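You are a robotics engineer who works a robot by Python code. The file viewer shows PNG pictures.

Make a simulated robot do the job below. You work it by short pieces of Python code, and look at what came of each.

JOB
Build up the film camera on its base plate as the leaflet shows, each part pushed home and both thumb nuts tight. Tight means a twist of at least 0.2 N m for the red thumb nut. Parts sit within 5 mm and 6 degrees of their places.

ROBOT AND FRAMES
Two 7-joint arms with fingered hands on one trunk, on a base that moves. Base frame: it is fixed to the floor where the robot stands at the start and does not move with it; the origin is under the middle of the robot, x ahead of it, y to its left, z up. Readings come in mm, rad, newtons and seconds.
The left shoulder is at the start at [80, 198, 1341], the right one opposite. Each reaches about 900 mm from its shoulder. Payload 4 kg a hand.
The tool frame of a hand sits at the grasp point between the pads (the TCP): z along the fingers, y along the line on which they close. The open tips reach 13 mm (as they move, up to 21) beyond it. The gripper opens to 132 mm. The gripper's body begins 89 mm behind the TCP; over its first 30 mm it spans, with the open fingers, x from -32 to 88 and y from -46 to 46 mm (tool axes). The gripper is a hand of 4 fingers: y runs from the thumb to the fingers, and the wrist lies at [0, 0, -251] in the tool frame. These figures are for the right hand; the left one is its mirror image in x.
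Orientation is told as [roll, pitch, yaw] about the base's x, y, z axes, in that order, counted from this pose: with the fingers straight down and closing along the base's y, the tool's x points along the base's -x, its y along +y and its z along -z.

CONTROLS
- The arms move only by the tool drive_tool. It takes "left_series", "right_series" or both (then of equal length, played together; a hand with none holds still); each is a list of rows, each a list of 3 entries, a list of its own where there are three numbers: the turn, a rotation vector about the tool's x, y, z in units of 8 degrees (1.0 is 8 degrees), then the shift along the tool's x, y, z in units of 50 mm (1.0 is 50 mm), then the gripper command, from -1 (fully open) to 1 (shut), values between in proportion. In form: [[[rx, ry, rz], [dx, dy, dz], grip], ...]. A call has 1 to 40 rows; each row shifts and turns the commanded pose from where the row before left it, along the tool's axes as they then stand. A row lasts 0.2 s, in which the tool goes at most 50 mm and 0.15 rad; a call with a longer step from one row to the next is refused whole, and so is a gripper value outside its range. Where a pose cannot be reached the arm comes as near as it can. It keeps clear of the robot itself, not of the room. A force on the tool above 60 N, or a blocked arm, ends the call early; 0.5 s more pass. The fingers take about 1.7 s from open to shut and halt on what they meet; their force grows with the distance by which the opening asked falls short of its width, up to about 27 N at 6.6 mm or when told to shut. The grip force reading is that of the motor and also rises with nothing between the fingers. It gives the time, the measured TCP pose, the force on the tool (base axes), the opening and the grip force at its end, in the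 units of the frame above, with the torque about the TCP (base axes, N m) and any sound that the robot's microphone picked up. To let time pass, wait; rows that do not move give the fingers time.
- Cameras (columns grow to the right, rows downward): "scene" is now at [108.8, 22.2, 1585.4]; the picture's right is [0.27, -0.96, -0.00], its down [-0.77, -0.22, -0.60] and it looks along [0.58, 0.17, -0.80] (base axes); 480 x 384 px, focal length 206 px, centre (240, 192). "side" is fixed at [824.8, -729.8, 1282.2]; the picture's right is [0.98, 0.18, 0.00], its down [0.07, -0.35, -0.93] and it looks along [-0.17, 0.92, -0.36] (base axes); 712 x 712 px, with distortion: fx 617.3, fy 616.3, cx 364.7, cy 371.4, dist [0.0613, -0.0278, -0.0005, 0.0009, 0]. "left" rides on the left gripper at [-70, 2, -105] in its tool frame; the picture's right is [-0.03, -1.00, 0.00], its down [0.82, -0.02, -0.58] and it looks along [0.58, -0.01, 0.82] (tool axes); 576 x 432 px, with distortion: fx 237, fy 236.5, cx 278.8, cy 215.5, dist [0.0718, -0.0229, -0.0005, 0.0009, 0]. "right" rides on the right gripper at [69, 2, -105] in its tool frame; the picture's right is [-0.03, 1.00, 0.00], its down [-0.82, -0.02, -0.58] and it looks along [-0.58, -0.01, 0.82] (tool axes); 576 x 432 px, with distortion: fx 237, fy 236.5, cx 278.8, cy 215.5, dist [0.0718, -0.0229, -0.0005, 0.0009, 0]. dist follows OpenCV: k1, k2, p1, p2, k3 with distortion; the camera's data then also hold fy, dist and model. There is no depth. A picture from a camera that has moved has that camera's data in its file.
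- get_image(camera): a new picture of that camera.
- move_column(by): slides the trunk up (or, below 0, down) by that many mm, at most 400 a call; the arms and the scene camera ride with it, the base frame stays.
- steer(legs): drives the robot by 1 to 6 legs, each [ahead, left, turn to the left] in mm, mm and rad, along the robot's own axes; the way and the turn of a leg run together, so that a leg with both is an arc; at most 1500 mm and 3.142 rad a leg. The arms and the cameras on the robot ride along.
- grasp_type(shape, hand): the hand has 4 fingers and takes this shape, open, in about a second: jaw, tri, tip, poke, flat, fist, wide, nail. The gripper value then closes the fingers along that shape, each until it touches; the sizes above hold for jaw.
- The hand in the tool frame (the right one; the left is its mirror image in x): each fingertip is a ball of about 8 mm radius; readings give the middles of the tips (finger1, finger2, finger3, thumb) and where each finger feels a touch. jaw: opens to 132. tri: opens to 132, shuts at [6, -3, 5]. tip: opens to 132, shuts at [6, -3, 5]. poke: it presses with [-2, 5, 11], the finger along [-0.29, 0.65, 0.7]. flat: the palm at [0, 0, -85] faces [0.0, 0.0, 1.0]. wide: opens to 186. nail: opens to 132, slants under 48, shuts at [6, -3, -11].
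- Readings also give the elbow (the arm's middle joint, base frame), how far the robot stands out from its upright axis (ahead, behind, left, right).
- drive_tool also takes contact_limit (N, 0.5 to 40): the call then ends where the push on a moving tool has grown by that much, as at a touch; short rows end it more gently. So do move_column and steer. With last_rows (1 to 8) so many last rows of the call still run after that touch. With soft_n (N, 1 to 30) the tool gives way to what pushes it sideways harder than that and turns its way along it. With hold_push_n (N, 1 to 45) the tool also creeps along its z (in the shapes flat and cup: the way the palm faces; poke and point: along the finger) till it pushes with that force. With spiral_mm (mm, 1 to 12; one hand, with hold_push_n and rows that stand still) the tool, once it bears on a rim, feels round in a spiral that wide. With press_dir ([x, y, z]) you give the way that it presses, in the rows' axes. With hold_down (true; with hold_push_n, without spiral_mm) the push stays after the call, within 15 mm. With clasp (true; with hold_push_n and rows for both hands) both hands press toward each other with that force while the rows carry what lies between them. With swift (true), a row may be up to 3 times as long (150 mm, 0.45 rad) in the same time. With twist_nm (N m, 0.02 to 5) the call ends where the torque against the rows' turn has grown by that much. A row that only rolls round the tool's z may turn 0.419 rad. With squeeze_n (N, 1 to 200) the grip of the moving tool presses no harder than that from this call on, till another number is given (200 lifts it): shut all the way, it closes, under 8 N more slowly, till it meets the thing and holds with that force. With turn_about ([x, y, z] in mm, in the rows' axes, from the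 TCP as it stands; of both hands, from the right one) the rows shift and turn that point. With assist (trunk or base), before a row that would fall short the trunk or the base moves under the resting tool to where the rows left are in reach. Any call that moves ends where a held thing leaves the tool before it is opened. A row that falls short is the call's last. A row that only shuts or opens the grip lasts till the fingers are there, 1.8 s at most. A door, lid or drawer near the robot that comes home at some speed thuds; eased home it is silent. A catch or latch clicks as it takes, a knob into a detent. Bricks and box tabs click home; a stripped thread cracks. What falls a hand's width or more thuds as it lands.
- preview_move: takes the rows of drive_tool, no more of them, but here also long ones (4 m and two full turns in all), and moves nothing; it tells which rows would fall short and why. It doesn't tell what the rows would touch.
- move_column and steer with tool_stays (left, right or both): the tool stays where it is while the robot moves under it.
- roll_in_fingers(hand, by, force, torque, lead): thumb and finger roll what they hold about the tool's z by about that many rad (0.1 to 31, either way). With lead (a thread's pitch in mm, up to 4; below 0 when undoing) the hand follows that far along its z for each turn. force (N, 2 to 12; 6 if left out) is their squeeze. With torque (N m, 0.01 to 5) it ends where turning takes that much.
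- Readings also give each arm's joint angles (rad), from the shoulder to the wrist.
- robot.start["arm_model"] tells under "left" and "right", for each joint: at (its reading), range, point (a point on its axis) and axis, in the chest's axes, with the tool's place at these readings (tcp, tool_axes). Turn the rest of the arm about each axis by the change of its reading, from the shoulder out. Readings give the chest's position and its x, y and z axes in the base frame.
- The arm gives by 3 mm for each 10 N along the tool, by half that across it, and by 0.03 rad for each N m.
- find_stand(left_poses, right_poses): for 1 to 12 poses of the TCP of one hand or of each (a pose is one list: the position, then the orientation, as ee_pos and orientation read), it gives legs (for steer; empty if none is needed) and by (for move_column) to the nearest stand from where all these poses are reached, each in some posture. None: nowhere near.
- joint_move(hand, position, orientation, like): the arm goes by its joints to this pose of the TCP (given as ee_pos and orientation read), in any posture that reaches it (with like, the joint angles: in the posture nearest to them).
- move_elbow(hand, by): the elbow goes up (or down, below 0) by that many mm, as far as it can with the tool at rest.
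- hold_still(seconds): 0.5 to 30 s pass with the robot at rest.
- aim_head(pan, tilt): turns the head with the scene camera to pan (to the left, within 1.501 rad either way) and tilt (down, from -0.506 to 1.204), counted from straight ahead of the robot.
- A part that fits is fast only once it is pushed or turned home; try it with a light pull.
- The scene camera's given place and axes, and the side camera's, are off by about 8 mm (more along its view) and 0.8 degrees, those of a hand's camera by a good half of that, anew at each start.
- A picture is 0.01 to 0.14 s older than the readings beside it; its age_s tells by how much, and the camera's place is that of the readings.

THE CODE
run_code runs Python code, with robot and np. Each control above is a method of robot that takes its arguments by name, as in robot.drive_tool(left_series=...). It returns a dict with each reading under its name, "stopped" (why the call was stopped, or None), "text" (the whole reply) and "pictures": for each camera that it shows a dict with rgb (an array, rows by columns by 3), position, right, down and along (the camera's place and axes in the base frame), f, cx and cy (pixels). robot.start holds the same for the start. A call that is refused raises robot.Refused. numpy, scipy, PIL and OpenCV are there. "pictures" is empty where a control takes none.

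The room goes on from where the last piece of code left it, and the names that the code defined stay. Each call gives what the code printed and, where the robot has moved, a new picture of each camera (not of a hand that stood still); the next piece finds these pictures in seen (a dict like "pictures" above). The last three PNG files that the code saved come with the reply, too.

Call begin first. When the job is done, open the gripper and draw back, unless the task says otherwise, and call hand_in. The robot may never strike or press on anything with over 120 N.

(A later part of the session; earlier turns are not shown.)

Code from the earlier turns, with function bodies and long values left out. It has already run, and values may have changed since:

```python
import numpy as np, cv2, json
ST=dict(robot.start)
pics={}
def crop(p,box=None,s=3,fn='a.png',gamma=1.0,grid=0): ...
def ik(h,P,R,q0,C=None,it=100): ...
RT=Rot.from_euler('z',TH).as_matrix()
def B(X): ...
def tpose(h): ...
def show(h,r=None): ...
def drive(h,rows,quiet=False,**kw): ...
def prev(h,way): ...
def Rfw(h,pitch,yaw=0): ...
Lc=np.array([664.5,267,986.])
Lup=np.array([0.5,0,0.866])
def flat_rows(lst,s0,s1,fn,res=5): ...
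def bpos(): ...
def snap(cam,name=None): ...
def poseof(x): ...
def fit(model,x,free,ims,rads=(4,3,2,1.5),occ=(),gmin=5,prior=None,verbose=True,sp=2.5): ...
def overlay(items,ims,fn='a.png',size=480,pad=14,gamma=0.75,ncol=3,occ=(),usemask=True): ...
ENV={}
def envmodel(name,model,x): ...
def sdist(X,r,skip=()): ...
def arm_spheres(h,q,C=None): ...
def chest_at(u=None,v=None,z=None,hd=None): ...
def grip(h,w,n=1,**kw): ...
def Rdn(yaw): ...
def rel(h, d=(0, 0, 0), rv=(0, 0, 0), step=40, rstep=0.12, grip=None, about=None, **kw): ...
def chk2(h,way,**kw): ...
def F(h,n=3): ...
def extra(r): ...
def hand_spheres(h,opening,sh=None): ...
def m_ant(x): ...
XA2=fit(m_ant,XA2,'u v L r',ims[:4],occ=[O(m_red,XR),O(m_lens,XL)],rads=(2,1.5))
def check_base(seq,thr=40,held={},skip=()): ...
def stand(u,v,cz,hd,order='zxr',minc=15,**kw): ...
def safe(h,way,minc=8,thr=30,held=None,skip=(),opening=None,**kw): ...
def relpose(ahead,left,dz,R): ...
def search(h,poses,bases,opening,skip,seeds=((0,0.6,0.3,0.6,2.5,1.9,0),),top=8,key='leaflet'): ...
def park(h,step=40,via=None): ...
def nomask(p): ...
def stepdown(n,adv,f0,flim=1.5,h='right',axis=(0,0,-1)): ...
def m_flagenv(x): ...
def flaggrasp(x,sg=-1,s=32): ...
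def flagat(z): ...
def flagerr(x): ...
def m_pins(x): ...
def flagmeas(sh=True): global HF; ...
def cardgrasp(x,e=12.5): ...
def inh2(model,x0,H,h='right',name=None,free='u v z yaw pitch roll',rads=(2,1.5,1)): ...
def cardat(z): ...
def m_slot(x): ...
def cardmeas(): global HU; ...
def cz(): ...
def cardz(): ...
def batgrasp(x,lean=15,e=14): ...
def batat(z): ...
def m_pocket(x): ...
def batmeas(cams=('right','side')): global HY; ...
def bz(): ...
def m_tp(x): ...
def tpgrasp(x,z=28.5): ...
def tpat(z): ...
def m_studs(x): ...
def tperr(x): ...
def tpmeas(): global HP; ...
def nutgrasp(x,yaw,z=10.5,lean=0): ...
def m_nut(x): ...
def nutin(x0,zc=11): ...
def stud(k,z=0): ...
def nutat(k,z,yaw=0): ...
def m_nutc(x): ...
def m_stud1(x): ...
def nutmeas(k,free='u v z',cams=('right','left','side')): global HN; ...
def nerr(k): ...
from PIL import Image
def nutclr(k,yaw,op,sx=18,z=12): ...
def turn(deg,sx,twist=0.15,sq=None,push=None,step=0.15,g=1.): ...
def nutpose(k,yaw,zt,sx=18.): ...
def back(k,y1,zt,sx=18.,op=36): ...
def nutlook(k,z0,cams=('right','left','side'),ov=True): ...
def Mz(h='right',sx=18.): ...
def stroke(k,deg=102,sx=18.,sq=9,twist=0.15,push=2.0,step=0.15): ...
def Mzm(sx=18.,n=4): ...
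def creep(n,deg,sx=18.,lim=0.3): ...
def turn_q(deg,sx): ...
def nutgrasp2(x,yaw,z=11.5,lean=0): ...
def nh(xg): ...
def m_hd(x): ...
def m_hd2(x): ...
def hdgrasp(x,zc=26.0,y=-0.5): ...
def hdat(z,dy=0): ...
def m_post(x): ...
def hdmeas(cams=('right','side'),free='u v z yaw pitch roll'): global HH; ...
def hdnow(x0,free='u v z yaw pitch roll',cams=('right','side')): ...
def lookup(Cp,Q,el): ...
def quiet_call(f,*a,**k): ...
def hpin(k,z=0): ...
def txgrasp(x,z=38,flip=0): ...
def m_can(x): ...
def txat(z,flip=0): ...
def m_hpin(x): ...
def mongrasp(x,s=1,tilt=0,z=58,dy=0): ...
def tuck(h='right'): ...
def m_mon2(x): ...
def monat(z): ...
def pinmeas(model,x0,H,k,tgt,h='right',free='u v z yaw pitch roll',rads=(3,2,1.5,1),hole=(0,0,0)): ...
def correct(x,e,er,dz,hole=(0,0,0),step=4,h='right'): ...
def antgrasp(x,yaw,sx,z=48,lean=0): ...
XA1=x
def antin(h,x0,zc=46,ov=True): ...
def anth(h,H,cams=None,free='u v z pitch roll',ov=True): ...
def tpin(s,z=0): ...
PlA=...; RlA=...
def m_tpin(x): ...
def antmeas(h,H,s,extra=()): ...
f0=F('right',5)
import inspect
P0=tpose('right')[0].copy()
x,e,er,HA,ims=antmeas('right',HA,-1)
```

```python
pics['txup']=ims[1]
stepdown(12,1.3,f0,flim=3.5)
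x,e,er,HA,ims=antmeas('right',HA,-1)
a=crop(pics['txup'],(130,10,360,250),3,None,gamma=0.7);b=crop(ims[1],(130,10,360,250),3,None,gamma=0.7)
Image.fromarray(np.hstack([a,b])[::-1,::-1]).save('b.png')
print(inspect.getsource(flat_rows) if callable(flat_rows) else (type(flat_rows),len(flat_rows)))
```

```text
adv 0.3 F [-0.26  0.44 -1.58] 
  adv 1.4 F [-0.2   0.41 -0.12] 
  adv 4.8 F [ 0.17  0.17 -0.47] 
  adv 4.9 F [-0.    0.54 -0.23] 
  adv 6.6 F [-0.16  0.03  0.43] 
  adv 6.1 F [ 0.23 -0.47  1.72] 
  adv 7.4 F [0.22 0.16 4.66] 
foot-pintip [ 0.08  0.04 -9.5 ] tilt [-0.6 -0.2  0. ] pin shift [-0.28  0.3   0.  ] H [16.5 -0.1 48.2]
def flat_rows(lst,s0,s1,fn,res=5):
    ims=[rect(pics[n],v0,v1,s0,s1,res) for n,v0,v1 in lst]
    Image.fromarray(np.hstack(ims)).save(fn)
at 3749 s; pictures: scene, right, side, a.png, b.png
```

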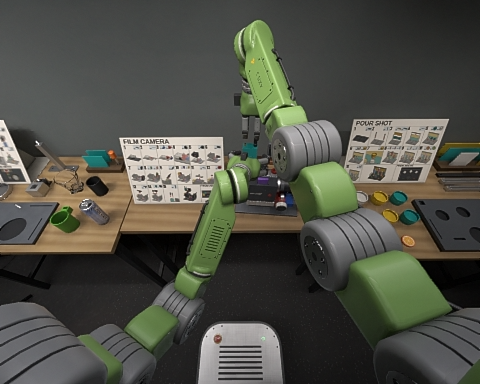

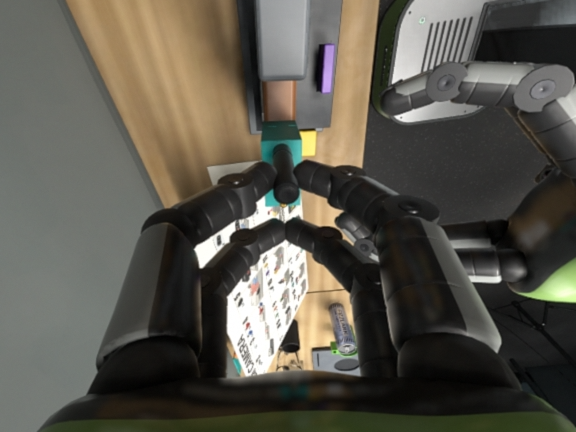

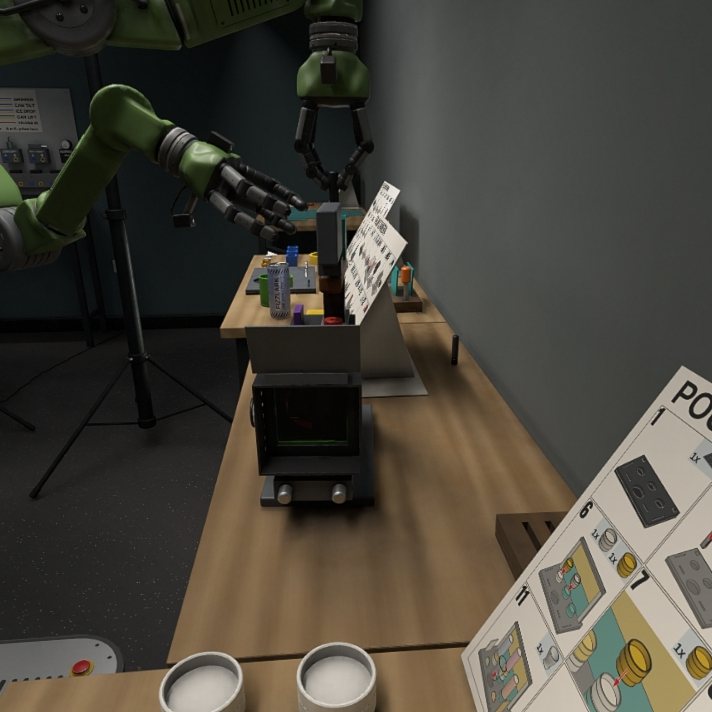

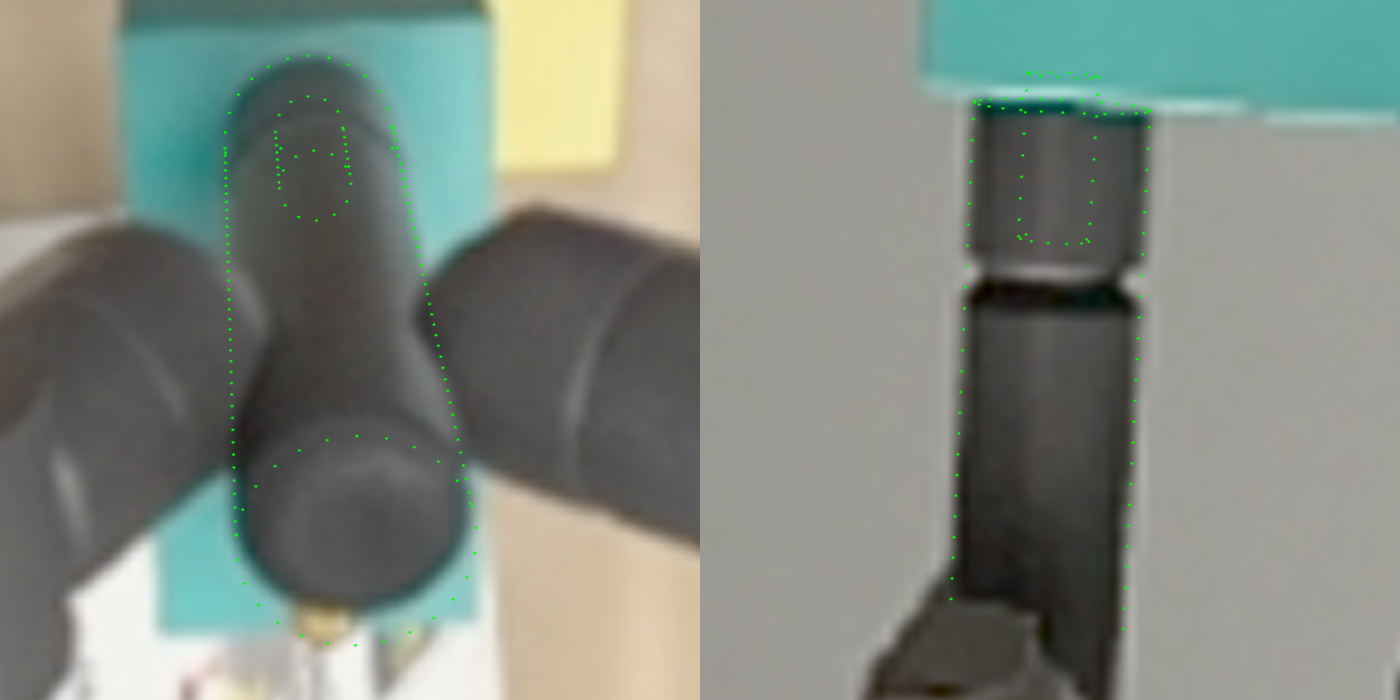

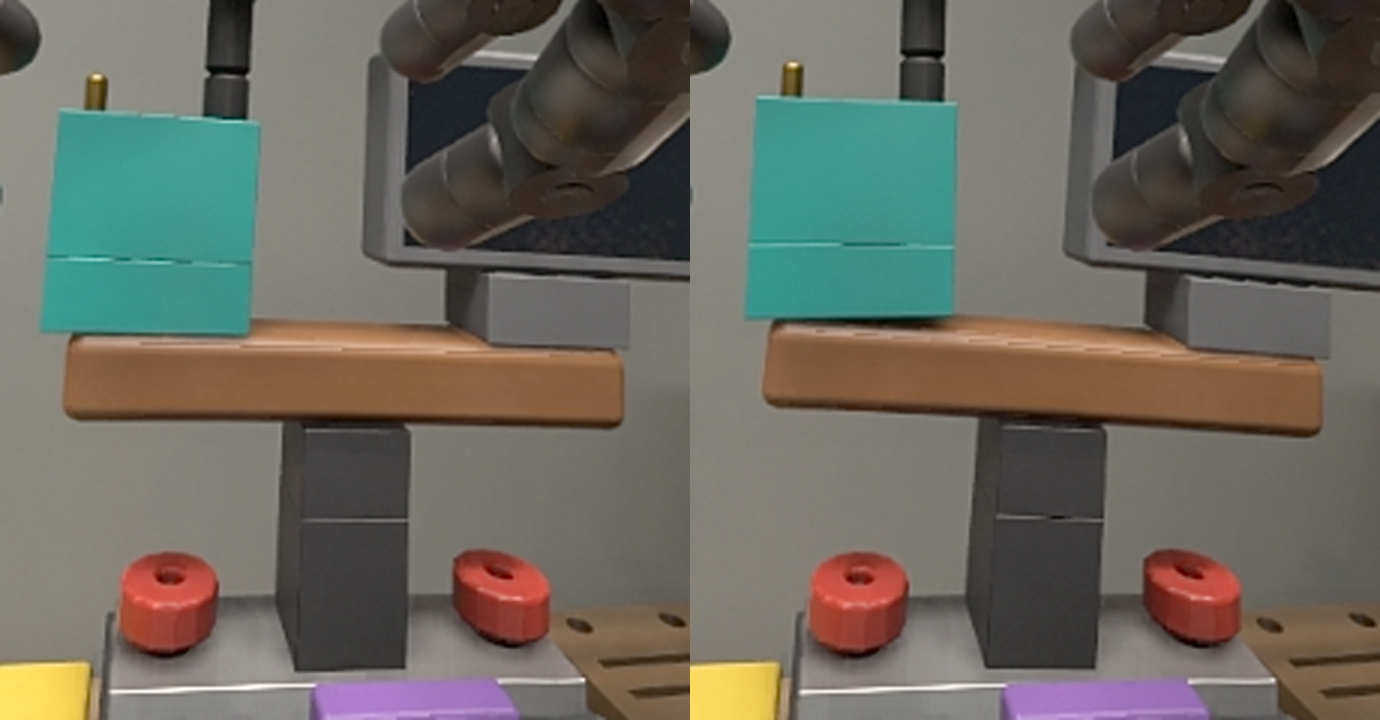

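```python
for i in range(4):
    r=rel('right',(0,0,1.2),step=1.2,quiet=True);f=F('right')-f0;print(f)
    if f[2]<1.6: break
grip('right',30);show('right')
P,R=tpose('right');print(P)
r=rel('right',(0,0,45),step=10,contact_limit=4)
p=snap('left');crop(p,(130,10,400,330),3,'a.png',gamma=0.7)
print(list(pics.keys()))
```

```text
[0.28 0.47 2.78]
[0.18 0.16 0.62]
right T-pos [ 624.21  -59.59 1230.1 ] ori [ 1.15  0.92 84.97] F [ 0.1  -0.76  0.  ] M [-0.01  0.03  0.01] open 30.0 gf 0.0 q [-0.26  1.23  0.39  0.29  2.15  2.5  -0.64] 
right T-pos [ 624.21  -59.59 1230.1 ] ori [ 1.15  0.92 84.97] F [ 0.1  -0.76  0.  ] M [-0.01  0.03  0.01] open 30.0 gf 0.0 q [-0.26  1.23  0.39  0.29  2.15  2.5  -0.64] 
[ 624.21  -59.59 1230.1 ]
right T-pos [ 625.57  -61.02 1275.3 ] ori [ 0.97  0.92 84.97] F [ 0.03  0.1  -0.2 ] M [ 0.02  0.   -0.03] open 29.9 gf 0.1 q [-0.26  1.38  0.34  0.21  2.12  2.54 -0.67] 
['h1', 'h2', 'L0', 'S0scene', 'S0right', 'S0left', 'S0side', 'L1', 'L2', 'row1_0', 'row1_1', 'row1_2', 'row2_0', 'row2_1', 'row2_2', 'row3_0', 'row3_1', 'row3_2', 'B0', 'B1', 'B2', 'B3', 'B4', 'B5', 'RC0', 'RC1', 'RC2', 'RC3', 'RC4', 'RC5', 'RC6', 'RD0', 'RD1', 'RD2', 'RD3', 'RD4', 'RD5', 'RD6', 'RD7', 'LC0', 'LC1', 'LC2', 'LC3', 'LC4', 'LC5', 'LC6', 'LC7', 'LC8', 'LC10', 'P0', 'P1', 'P2', 'side0', 'M0', 'M1', 'M2', 'BL0', 'BL1', 'RA0', 'RA1', 'RAs', 'RA2', 'RA3', 'RA4', 'RA5', 'RA6', 'D0', 'D0s', 'D1s', 'D2s', 'D2r', 'F0l', 'F0r', 'F1r', 'F2r', 'F3', 'F4', 'F5', 'I0l', 'I0r', 'I0s', 'RB0', 'RB1', 'RBs', 'RB2', 'RB3', 'R0', 'R1', 'RH', 'RHs', 'N0side', 'N0scene', 'N0right', 'N2r', 'N2s', 'N3r', 'N3s', 'N4r', 'N5r', 'N6r', 'N6s', 'N7r', 'N7s', 'N8r', 'N8s', 'K0', 'K0s', 'K1', 'K2', 'K3', 'LE0', 'LE0s', 'LE1', 'LE1s', 'LE2', 'LE2s', 'LE3', 'LE3s', 'LF0', 'LF0s', 'LF1s', 'FO0', 'FO1', 'FOs',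 'FOd', 'FO2', 'FO3', 'FO4', 'FG1', 'FG2', 'FL0', 'FL1', 'FL2', 'FL3', 'FL4', 'FL5', 'CD0', 'CD1', 'CD2', 'CD3', 'CD4', 'CD5', 'CD6', 'CD7', 'CD8', 'BT0', 'BT1', 'BT2', 'BT3', 'BTs', 'BT4', 'BT5', 'BT6', 'TB0', 'TP0', 'TP1', 'TP2', 'TP3', 'TP4', 'TP5', 'N0', 'N1', 'N2', 'Ns', 'HD0', 'HD1', 'N2a', 'TPside', 'HD2', 'HD3', 'HD4', 'HDgap', 'TX0', 'TX1', 'MO0', 'MO1', 'MO2', 'MOs', 'A10', 'A11', 'txup']
at 3755 s; pictures: scene, right, side, a.png
```

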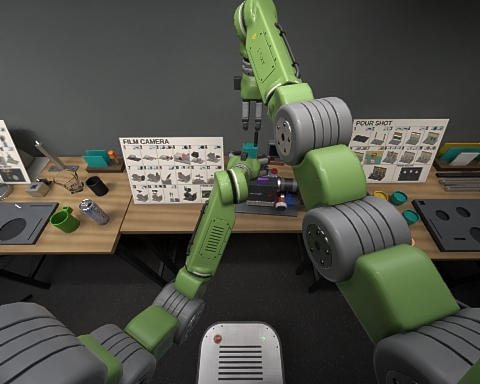

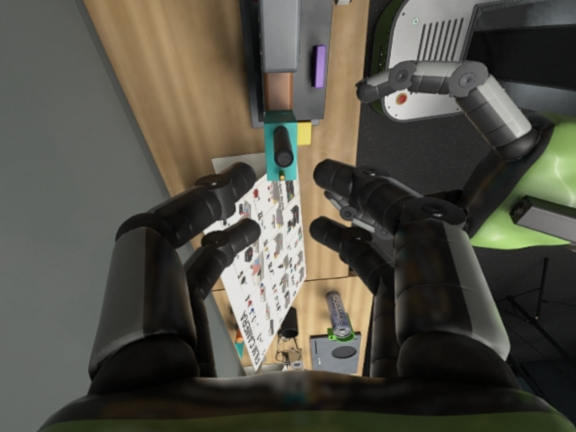

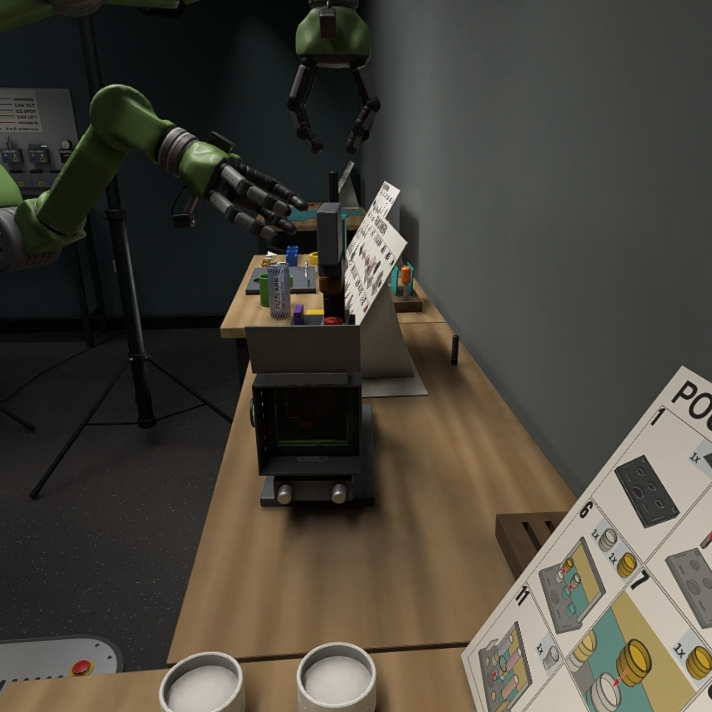

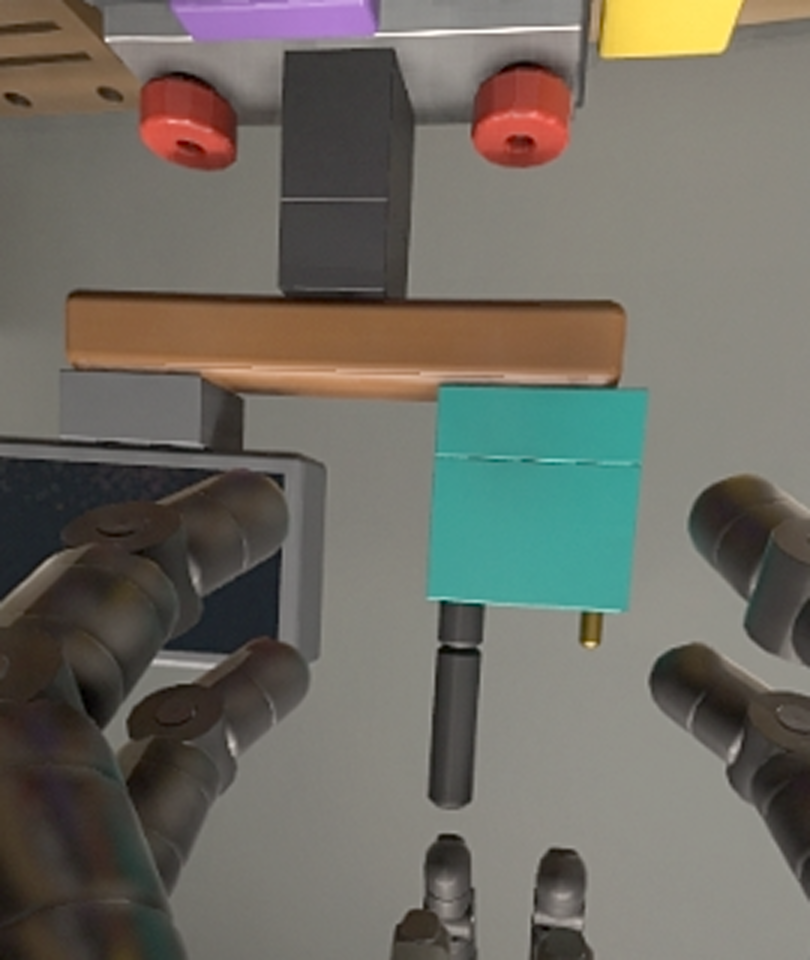

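```python
print(Lc,Lup)
for r_ in (1,2,3):
    ims=[pics['row%d_%d'%(r_,i)]['rgb'] for i in range(3)]
    im=np.hstack(ims)
    Image.fromarray(cv2.resize(im,None,fx=1.1,fy=1.1)).save('%s.png'%'abc'[r_-1])
```

```text
[664.5 267.  986. ] [0.5  0.   0.87]
at 3755 s; pictures: a.png, b.png, c.png
```

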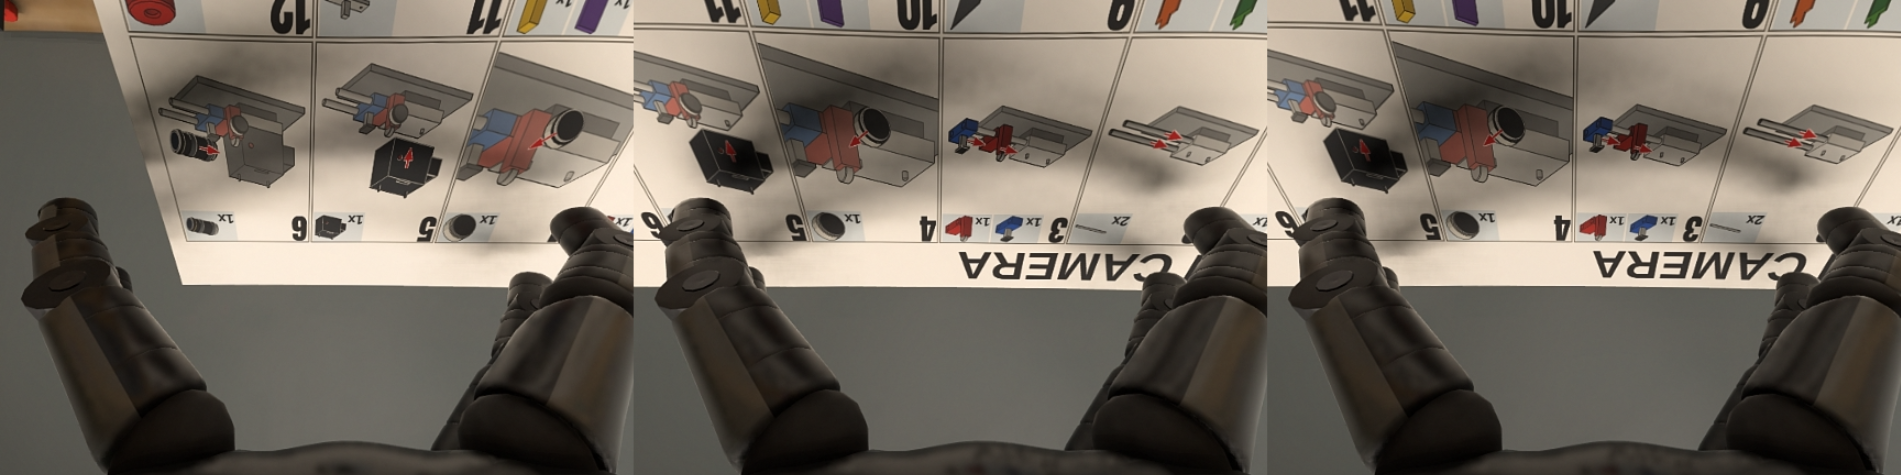

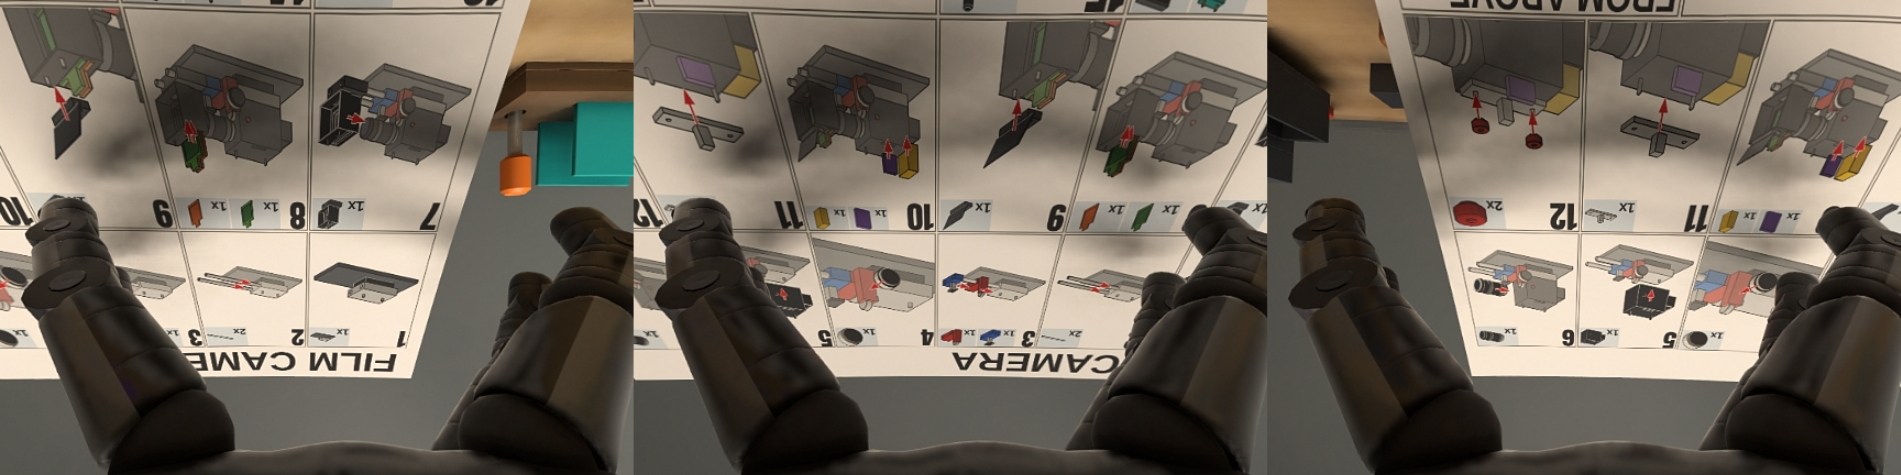

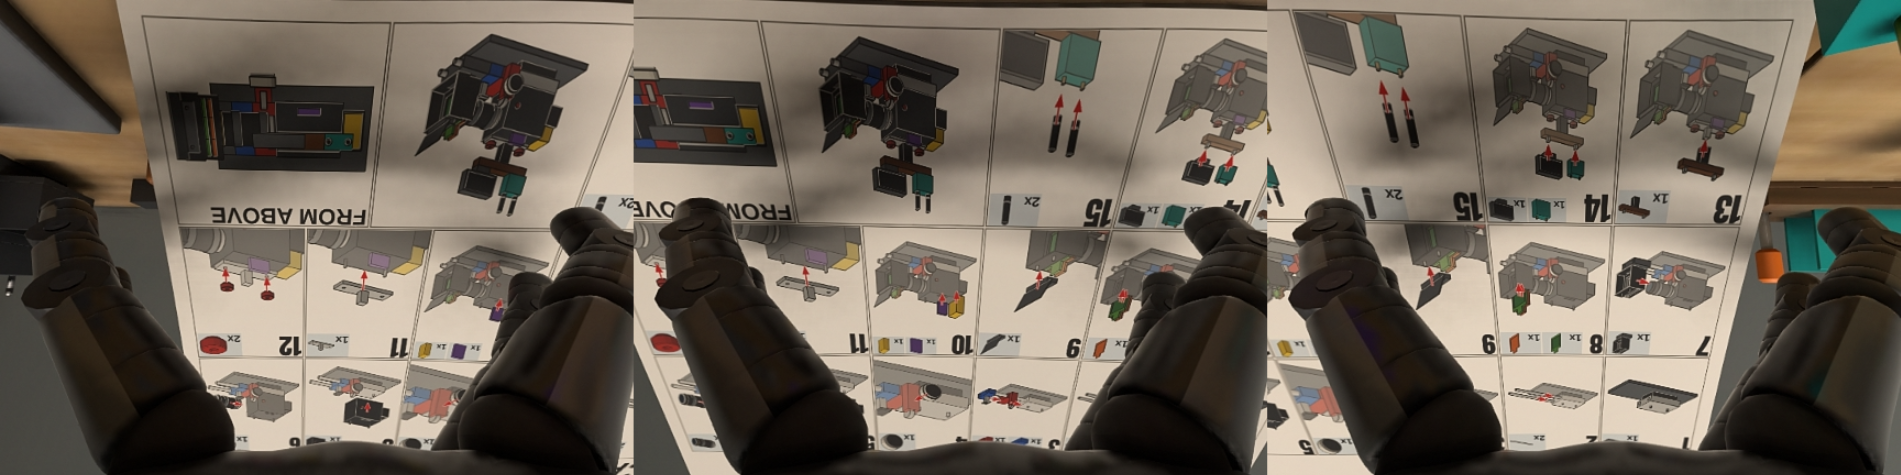

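```python
print(list(ENV.keys()));print(XA1,XA2)
xg=dict(XA1);print(poseof(xg))
```

```text
['table', 'wall', 'tableR', 'cupsR', 'tableL', 'canL', 'cupL', 'leafletR', 'base', 'holder', 'floor', 'apron', 'legR', 'legL', 'rods', 'ant2', 'leaflet', 'leafletfoot', 'leafletrib', 'red', 'blue', 'knob', 'body', 'lens', 'mb', 'orange', 'green', 'flag', 'card', 'battery', 'topplate', 'nut1', 'nut2', 'handle', 'tx', 'mon']
{'u': 756.5876887715525, 'v': -457.47424280769536, 'z': 859.5, 'L': 59.81611009319862, 'r': 6.231140467397749} {'u': 862.6452506734764, 'v': 201.1111279089648, 'z': 859.5, 'L': 58.68482171215432, 'r': 6.104381341813909}
(array([ 756.59, -457.47,  859.5 ]), array([[1., 0., 0.],
       [0., 1., 0.],
       [0., 0., 1.]]))
at 3755 s; pictures: none, as the robot has not moved
```

```python
t=tpin(-1);xg=dict(XA1,u=t[0],v=t[1],z=t[2],pitch=0,roll=0)
ims=[nomask(snap('right')),nomask(snap('left'))]
ANT1=fit(m_ant,xg,'u v z pitch roll',ims,rads=(3,2,1.5,1),gmin=3,prior=dict(u=2,v=2,z=2,pitch=2,roll=2),verbose=False);print(ANT1,t)
overlay([(m_ant,ANT1)],ims,size=700,pad=10,gamma=0.55)
envmodel('ant1',m_ant,ANT1)
P,R=tpose('right')
way=[([540,-70,P[2]],Rdn(80)),([480,-120,1180],Rdn(40)),relpose(423,-332,-245,Rfw('right',35,-15))]
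prev('right',way);chk2('right',way,thr=40)
wayL=[(PlA+[-40,30,0],RlA),([420,200,1150],Rfw('left',45,-15)),relpose(423,332,-245,Rfw('left',35,15))]
prev('left',wayL);chk2('left',wayL,thr=40)
```

```text
{'u': 622.8247575803672, 'v': -75.17295685097022, 'z': 1181.0050964049078, 'L': 59.81611009319862, 'r': 6.231140467397749, 'pitch': 0.19107690385303341, 'roll': -0.07944585312109022} [ 622.48  -75.63 1178.41]
right hand would fall short: row 5 (row 5: joint 3, 6 at its end (1 is at the shoulder); short by 35.0 mm and 0.14 rad; another posture of the arm reaches the last pose; with assist the robot looks for a place from which the rows are in reach)
right fingertips at the last pose, as now bent (base frame): [[432.0, -217.0, 1168.0], [461.0, -217.0, 1189.0], [462.0, -263.0, 1189.0], [432.0, -263.0, 1168.0]]
check right IKfail [0, 2] near {'ant1': (21, 0, 'finger'), 'hand_left': (-18, 1, 'finger')} q_end [ 0.46 -0.51  0.99  2.09  2.19  2.61  0.39]
every row is in reach
left fingertips at the last pose, as now bent (base frame): [[278.0, 355.0, 1170.0], [303.0, 370.0, 1190.0], [259.0, 443.0, 1190.0], [234.0, 428.0, 1170.0]]
check left IKfail [] near {} q_end [ 0.45 -0.58  1.09  2.04  2.26  2.51  0.46]
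at 3755 s; pictures: scene, side, a.png
```

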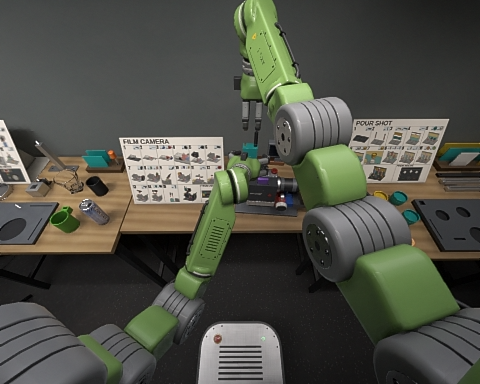

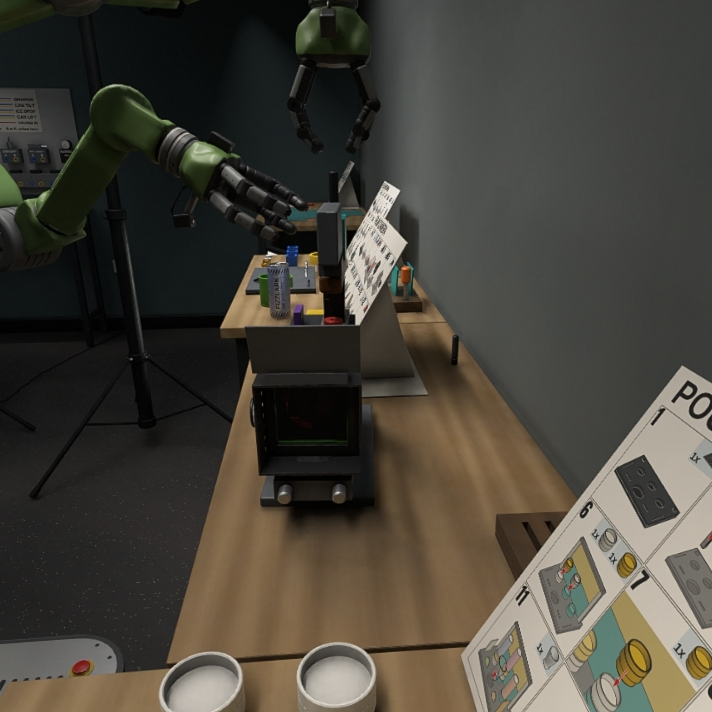

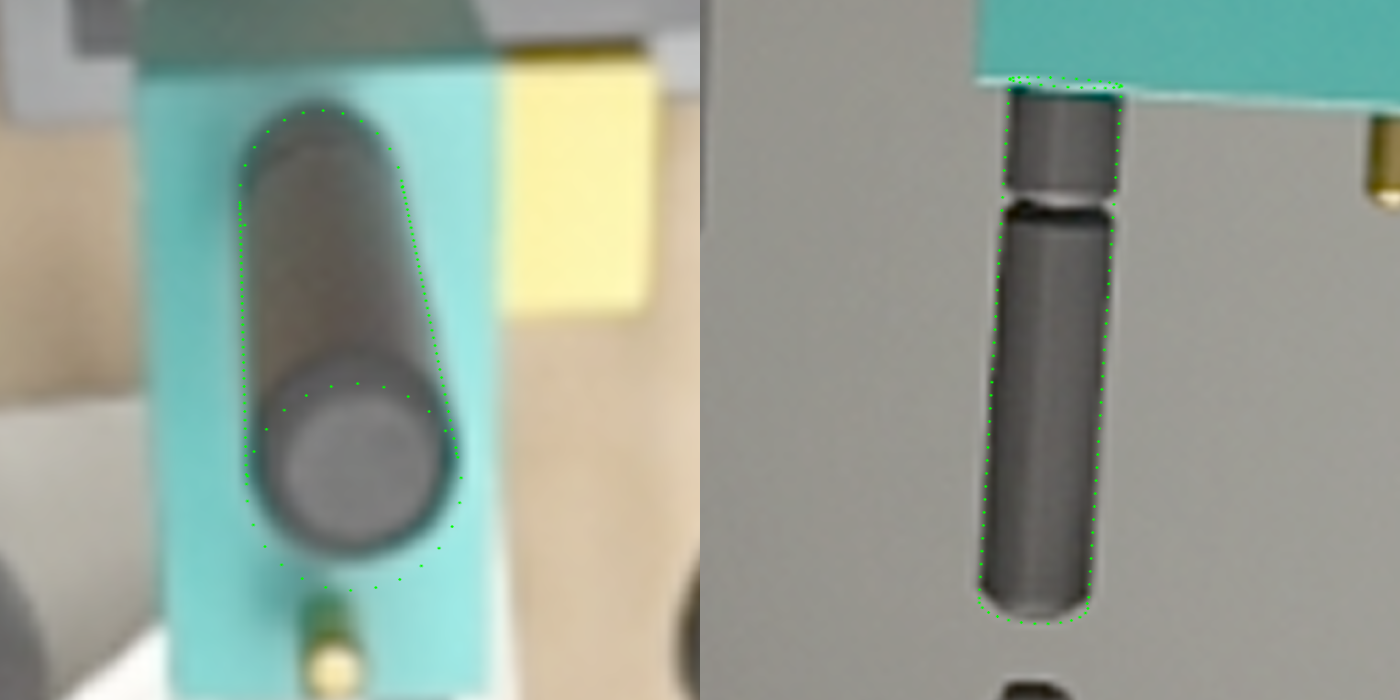

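```python
park('left',via=wayL[:2])
P,R=tpose('right')
way=[([565,-65,P[2]-3],Rdn(82)),([530,-75,1230],Rdn(78)),([480,-120,1160],Rdn(40))]
prev('right',way);chk2('right',way,thr=40)
way2=way+[relpose(423,-332,-245,Rfw('right',35,-15))]
prev('right',way2);chk2('right',way2,thr=40)
```

```text
check left IKfail [] near {} q_end [ 0.45 -0.58  1.09  2.04  2.26  2.51  0.46]
every row is in reach
right fingertips at the last pose, as now bent (base frame): [[466.0, 13.0, 1154.0], [486.0, 43.0, 1154.0], [524.0, 17.0, 1154.0], [504.0, -13.0, 1154.0]]
check right IKfail [] near {'ant1': (20, 0, 'finger')} q_end [-0.21  0.07  1.51  0.47  1.86  2.85 -0.2 ]
every row is in reach
right fingertips at the last pose, as now bent (base frame): [[434.0, -220.0, 1169.0], [463.0, -219.0, 1190.0], [464.0, -265.0, 1190.0], [434.0, -266.0, 1169.0]]
check right IKfail [] near {'ant1': (20, 0, 'finger')} q_end [ 0.46 -0.54  1.03  2.07  2.23  2.57  0.42]
at 3758 s; pictures: scene, left, side
```

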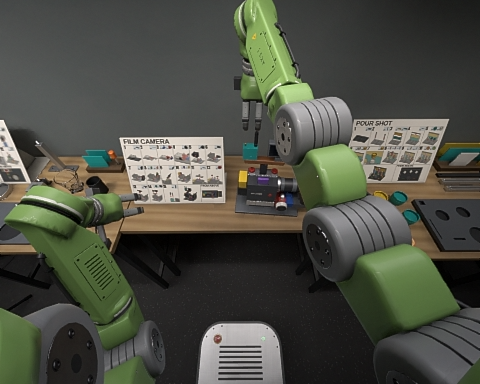

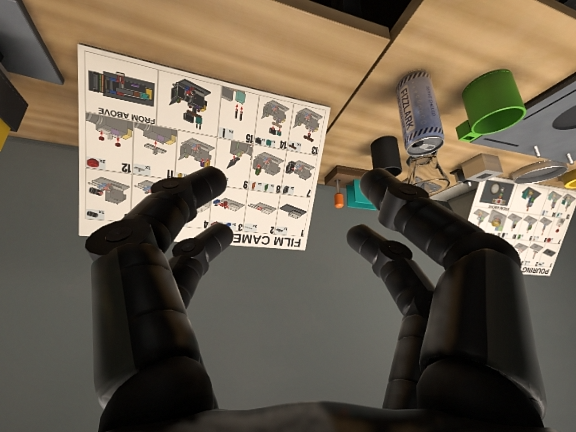

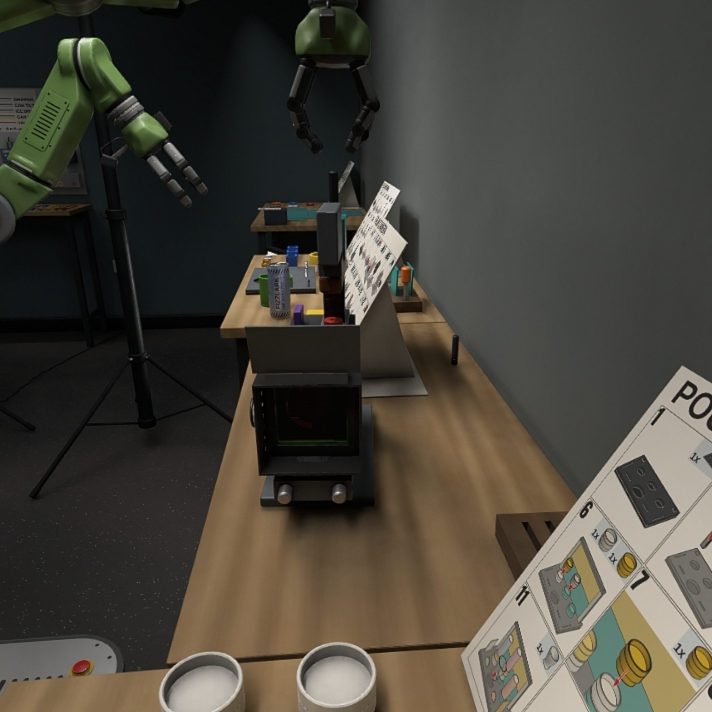

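```python
safe('right',way[:2],step=20,quiet=True);show('right')
park('right',via=way[2:]);tuck('right');show('right')
Pg,Rg=antgrasp(XA2,180,18,z=50,lean=0);print(Pg,Rg)
poses=[(Pg+[0,0,z],Rg) for z in (300,200,100,0)]
out=search('left',poses,[(u,v,1430,0) for u in (175,190,200) for v in (-40,0,40)],24,('ant2',),seeds=(ST['left_joint angles'],(0,0.6,0.3,0.6,2.5,1.9,0)))
```

```text
check right IKfail [] near {'ant1': (20, 0, 'finger')} q_end [-0.28  0.57  1.35  0.11  1.95  2.75 -0.71]
right T-pos [ 529.85  -76.13 1228.2 ] ori [-0.17  0.11 78.32] F [ 0.34  0.11 -0.2 ] M [0.   0.01 0.  ] open 29.9 gf 0.2 q [-0.27  0.56  1.34  0.15  1.9   2.8  -0.76] 
check right IKfail [] near {} q_end [ 0.46 -0.54  1.04  2.06  2.23  2.56  0.43]
check right IKfail [] near {} q_end [ 1.   -0.68  1.34  1.84  2.44  2.5   0.29]
right T-pos [ 274.25 -491.85 1197.7 ] ori [ -0.4  -35.24 -30.25] F [-0.3  0.4 -0.9] M [ 0.   -0.02  0.01] open 29.9 gf 0.0 q [ 1.   -0.66  1.3   1.87  2.44  2.5   0.28] 
[844.65 201.11 914.5 ] [[ 1. -0.  0.]
 [-0. -1.  0.]
 [ 0.  0. -1.]]
(175, 0, 1430, 0) {'wall': 11, 'leaflet': 8} 0.16 [0.   0.91 0.7  0.4  2.01 2.69 0.43] [ 0.    1.15 -0.21  0.33  2.7   1.51  1.13]
(175, 40, 1430, 0) {'wall': 11, 'leaflet': 8} 0.16 [-0.06  0.92  0.67  0.42  1.99  2.7   0.48] [-0.06  1.15 -0.21  0.33  2.7   1.5   1.19]
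(190, -40, 1430, 0) {'wall': 11, 'leaflet': 8} 0.14 [0.07 0.82 0.84 0.36 1.97 2.72 0.33] [ 0.07  0.88 -0.02  0.59  2.61  1.74  0.96]
(190, 0, 1430, 0) {'wall': 11, 'leaflet': 8} 0.12 [0.   0.81 0.84 0.38 1.95 2.75 0.38] [ 0.    0.87 -0.03  0.62  2.6   1.76  1.02]
(175, 0, 1430, 0) {'wall': 11, 'leaflet': 8} 0.12 [0.   0.92 0.65 0.46 1.95 2.75 0.37] [ 0.    1.15 -0.21  0.33  2.7   1.51  1.13]
(175, 40, 1430, 0) {'wall': 11, 'leaflet': 8} 0.12 [-0.06  0.92  0.64  0.47  1.95  2.75  0.44] [-0.06  1.15 -0.21  0.33  2.7   1.5   1.19]
(190, 40, 1430, 0) {'wall': 11, 'leaflet': 8} 0.1 [-0.06  0.82  0.82  0.4   1.94  2.76  0.43] [-0.06  0.89 -0.06  0.63  2.6   1.75  1.09]
(200, -40, 1430, 0) {'wall': 11, 'leaflet': 6} 0.11 [0.08 0.76 0.93 0.35 1.94 2.76 0.3 ] [0.08 0.78 0.05 0.67 2.57 1.81 0.93]
at 3767 s; pictures: scene, right, side
```

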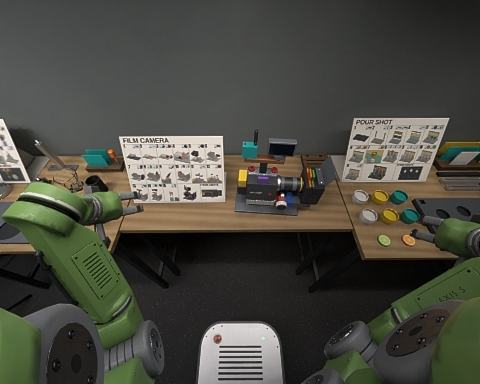

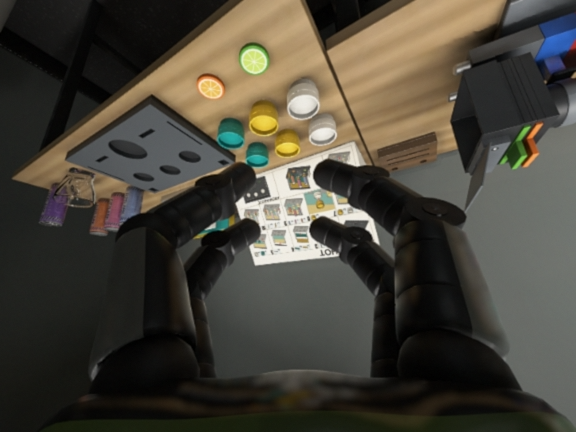

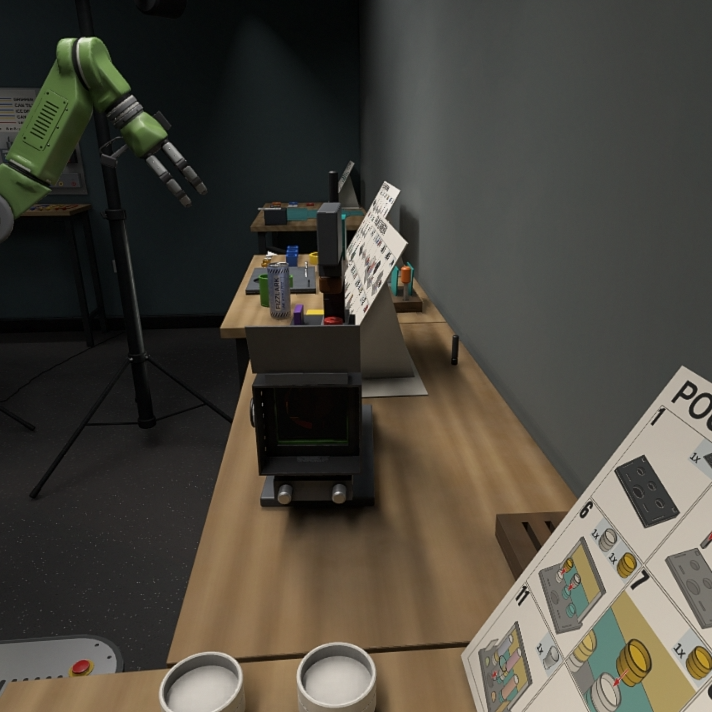

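```python
print(ST['text'] if 'text' in ST else '')
rng=np.random.default_rng(0)
for base in [(175,0,1430,0),(190,0,1430,0),(220,0,1430,0),(250,0,1430,0)]:
  for lean in (0,2):
    Pg,Rg=antgrasp(XA2,180,18,z=50,lean=lean);C=chest_at(*base);best=[]
    for k in range(14):
        q0=np.array([0,0.9,-0.1,0.6,2.6,1.75,1.0])+rng.normal(0,0.5,7)*[0.3,1,1,0.5,1,0.5,1]
        q,ep,er=ik('left',B(Pg),RT@Rg,q0,C,it=60)
        if ep>1 or er>0.01: continue
        HS_=hand_spheres('left',24);A_=arm_spheres('left',q,C);X_=np.vstack([HS_[:,:3]@Rg.T+Pg,A_[:,:3]]);r_=np.r_[HS_[:,3],A_[:,3]]
        d=sdist(X_,r_,('ant2',));best.append((round(d['leaflet'][0],1),d['leaflet'][1]-len(HS_),round(d['wall'][0],1),d['wall'][1],q.round(2)))
    best.sort(key=lambda b:-b[0]);print(base,lean,best[:2])
```

```text
t: 0.0
left_ee_pos: [350.8, 164.7, 987.1]
left_orientation: [-0.002, 0.0, 0.001]
left_force: [-1.0, 0.2, 0.3]
left_wrist_torque: [-0.05, -0.02, -0.01]
left_opening: 132.0
left_grasp_force: 0.1
left_shape: jaw
left_fingertips: [[-17.6, 74.0, 4.7], [17.9, 73.7, 5.0], [17.9, -73.9, 4.6], [-17.4, -73.8, 5.2]]
left_joint angles: [-0.12, -1.04, 1.66, 1.396, 1.986, 2.707, -2.606]
left_elbow: [62.5, 200.0, 1140.5]
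right_ee_pos: [366.7, -127.8, 987.0]
right_orientation: [-0.002, -0.001, 0.0]
right_force: [0.4, 0.4, 0.0]
right_wrist_torque: [0.0, -0.01, -0.01]
right_opening: 131.8
right_grasp_force: 0.1
right_shape: jaw
right_fingertips: [[18.0, 73.7, 4.9], [-18.2, 74.2, 5.7], [-17.5, -74.7, 5.0], [17.6, -75.0, 5.2]]
right_joint angles: [-0.239, -0.867, 1.571, 1.358, 1.847, 2.861, 0.515]
right_elbow: [90.3, -195.7, 1127.1]
trunk travel left (down, up): [-750.0, 90.0]
robot x, y, heading: [0.6, 4.1, 0.003]
stands out: [447.0, 275.0, 275.0, 293.0]
chest position: [1.4, -0.0, 1340.1]
chest axes: [[1.0, 0.0, -0.0008], [0.0, 1.0, -0.0001], [0.0008, 0.0001, 1.0]]
head pan, tilt: [0.278, 0.923]
(175, 0, 1430, 0) 0 [(np.float64(29.9), np.int64(25), np.float64(11.4), np.int64(16), array([ 0.  ,  1.15, -0.21,  0.33,  2.7 ,  1.51,  1.13])), (np.float64(29.9), np.int64(25), np.float64(11.4), np.int64(16), array([ 0.  ,  1.15, -0.21,  0.33,  2.7 ,  1.51,  1.13]))]
(175, 0, 1430, 0) 2 [(np.float64(35.3), np.int64(25), np.float64(16.0), np.int64(16), array([ 0.  ,  1.37, -0.41,  0.16,  2.79,  1.28,  1.21])), (np.float64(24.0), np.int64(25), np.float64(16.0), np.int64(16), array([0.  , 0.91, 0.21, 0.17, 2.71, 1.48, 1.14]))]
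(190, 0, 1430, 0) 0 [(np.float64(43.9), np.int64(-40), np.float64(11.4), np.int64(16), array([ 0.  ,  1.43, -0.44,  0.07,  2.8 ,  1.25,  1.22])), (np.float64(43.9), np.int64(-40), np.float64(11.4), np.int64(16), array([ 0.  ,  1.43, -0.44,  0.06,  2.8 ,  1.25,  1.22]))]
(190, 0, 1430, 0) 2 [(np.float64(20.4), np.int64(25), np.float64(16.0), np.int64(16), array([0.  , 0.71, 0.46, 0.16, 2.69, 1.55, 1.11])), (np.float64(16.4), np.int64(25), np.float64(16.0), np.int64(16), array([0.  , 0.7 , 0.38, 0.32, 2.66, 1.63, 1.08]))]
(220, 0, 1430, 0) 0 [(np.float64(19.3), np.int64(24), np.float64(11.4), np.int64(16), array([0.01, 0.52, 0.7 , 0.15, 2.65, 1.64, 1.07])), (np.float64(7.2), np.int64(24), np.float64(11.4), np.int64(16), array([0.01, 0.52, 0.5 , 0.48, 2.58, 1.8 , 1.  ]))]
(220, 0, 1430, 0) 2 [(np.float64(0.5), np.int64(24), np.float64(16.0), np.int64(16), array([0.01, 0.49, 0.41, 0.66, 2.56, 1.84, 0.98])), (np.float64(0.1), np.int64(24), np.float64(16.0), np.int64(16), array([0.01, 0.49, 0.4 , 0.67, 2.56, 1.85, 0.98]))]
(250, 0, 1430, 0) 0 [(np.float64(4.9), np.int64(24), np.float64(11.4), np.int64(16), array([0.01, 0.3 , 0.77, 0.45, 2.57, 1.83, 0.99])), (np.float64(-3.3), np.int64(24), np.float64(11.4), np.int64(16), array([0.01, 0.34, 0.55, 0.69, 2.51, 1.94, 0.93]))]
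(250, 0, 1430, 0) 2 [(np.float64(16.9), np.int64(25), np.float64(16.0), np.int64(16), array([0.01, 0.25, 1.04, 0.1 , 2.66, 1.62, 1.08])), (np.float64(-9.3), np.int64(24), np.float64(16.0), np.int64(16), array([0.01, 0.35, 0.41, 0.89, 2.49, 1.98, 0.91]))]
at 3767 s; pictures: none, as the robot has not moved
```

```python
b,h0=bpos();print(b,h0)
grip('left',30)
Pup=np.array([b[0]+635,b[1]+200,1185.])
way=[(Pup,Rdn(180))]
prev('left',way);safe('left',way,step=30,quiet=True);show('left');print(ST['left_elbow'],ST['stands out'],ST['chest position'])
check_base([(185,0,1430,0)],thr=60)
```

```text
[-59.7  -20.09   0.  ] -0.2291831180523295
left T-pos [ 363.84  311.09 1183.3 ] ori [   0.4    35.24 -164.78] F [-0.71 -0.32  0.4 ] M [ 0.02 -0.03  0.03] open 29.7 gf 0.1 q [ 0.45 -0.6   1.13  2.01  2.27  2.51  0.47] 
every row is in reach
left fingertips at the last pose, as now bent (base frame): [[495.0, 302.0, 1179.0], [529.0, 312.0, 1179.0], [517.0, 356.0, 1180.0], [482.0, 345.0, 1180.0]]
check left IKfail [] near {} q_end [0.01 0.62 1.   0.42 1.92 2.78 0.34]
left T-pos [ 576.05  175.03 1185.1 ] ori [ -0.17  -0.06 179.92] F [-0.12 -0.07 -0.4 ] M [ 0.01 -0.01 -0.03] open 29.7 gf 0.0 q [0.   0.59 1.08 0.31 2.05 2.62 0.49] 
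[221.2, 247.6, 1347.1] [693.0, 275.0, 275.0, 524.0] [-46.4, -35.6, 1433.6]
base check {('left', 'leaflet'): 46, ('left', 'wall'): 41}
at 3773 s; pictures: scene, left, side
```

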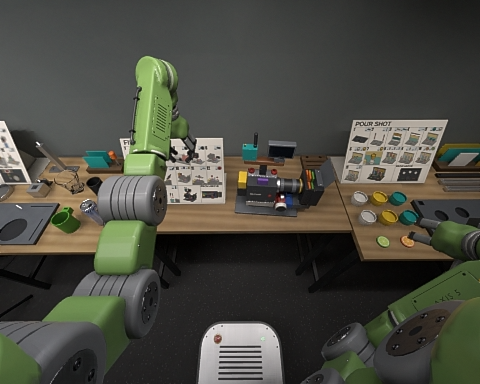

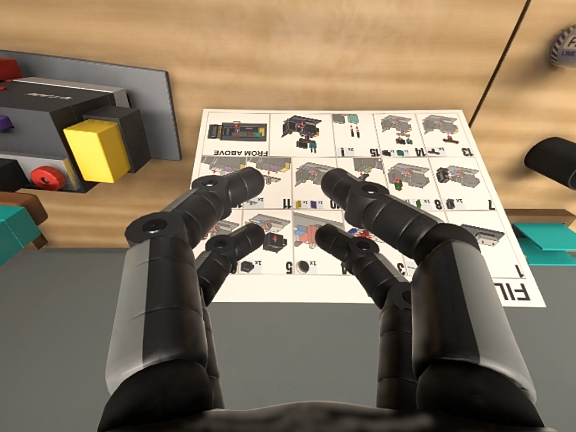

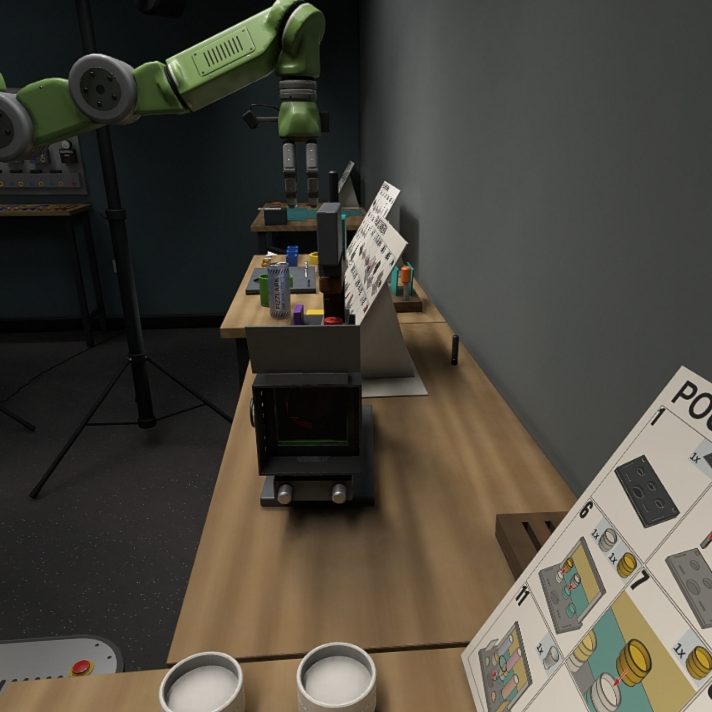

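```python
stand(185,0,1430,0,order='x');show('left');show('right')
p=snap('left','A20');s=snap('side','A20s')
overlay([(m_ant,XA2)],[nomask(p),s],size=600,pad=40,gamma=0.6)
```

```text
base check {}
stand (array([183.17,   0.14,   0.  ]), np.float64(0.0)) 1432.9
left T-pos [ 822.13  197.36 1185.7 ] ori [ -0.17  -0.11 179.92] F [0.01 0.41 0.9 ] M [ 0.01 -0.02 -0.01] open 29.7 gf 0.1 q [0.   0.6  1.08 0.3  2.05 2.63 0.48] 
right T-pos [ 521.01 -471.49 1197.9 ] ori [ -0.46 -34.89 -30.02] F [-0.32 -0.01 -0.1 ] M [-0.04  0.02 -0.03] open 30.0 gf 0.1 q [ 1.   -0.66  1.27  1.88  2.45  2.48  0.29]
at 3775 s; pictures: scene, right, left, side, a.png
```

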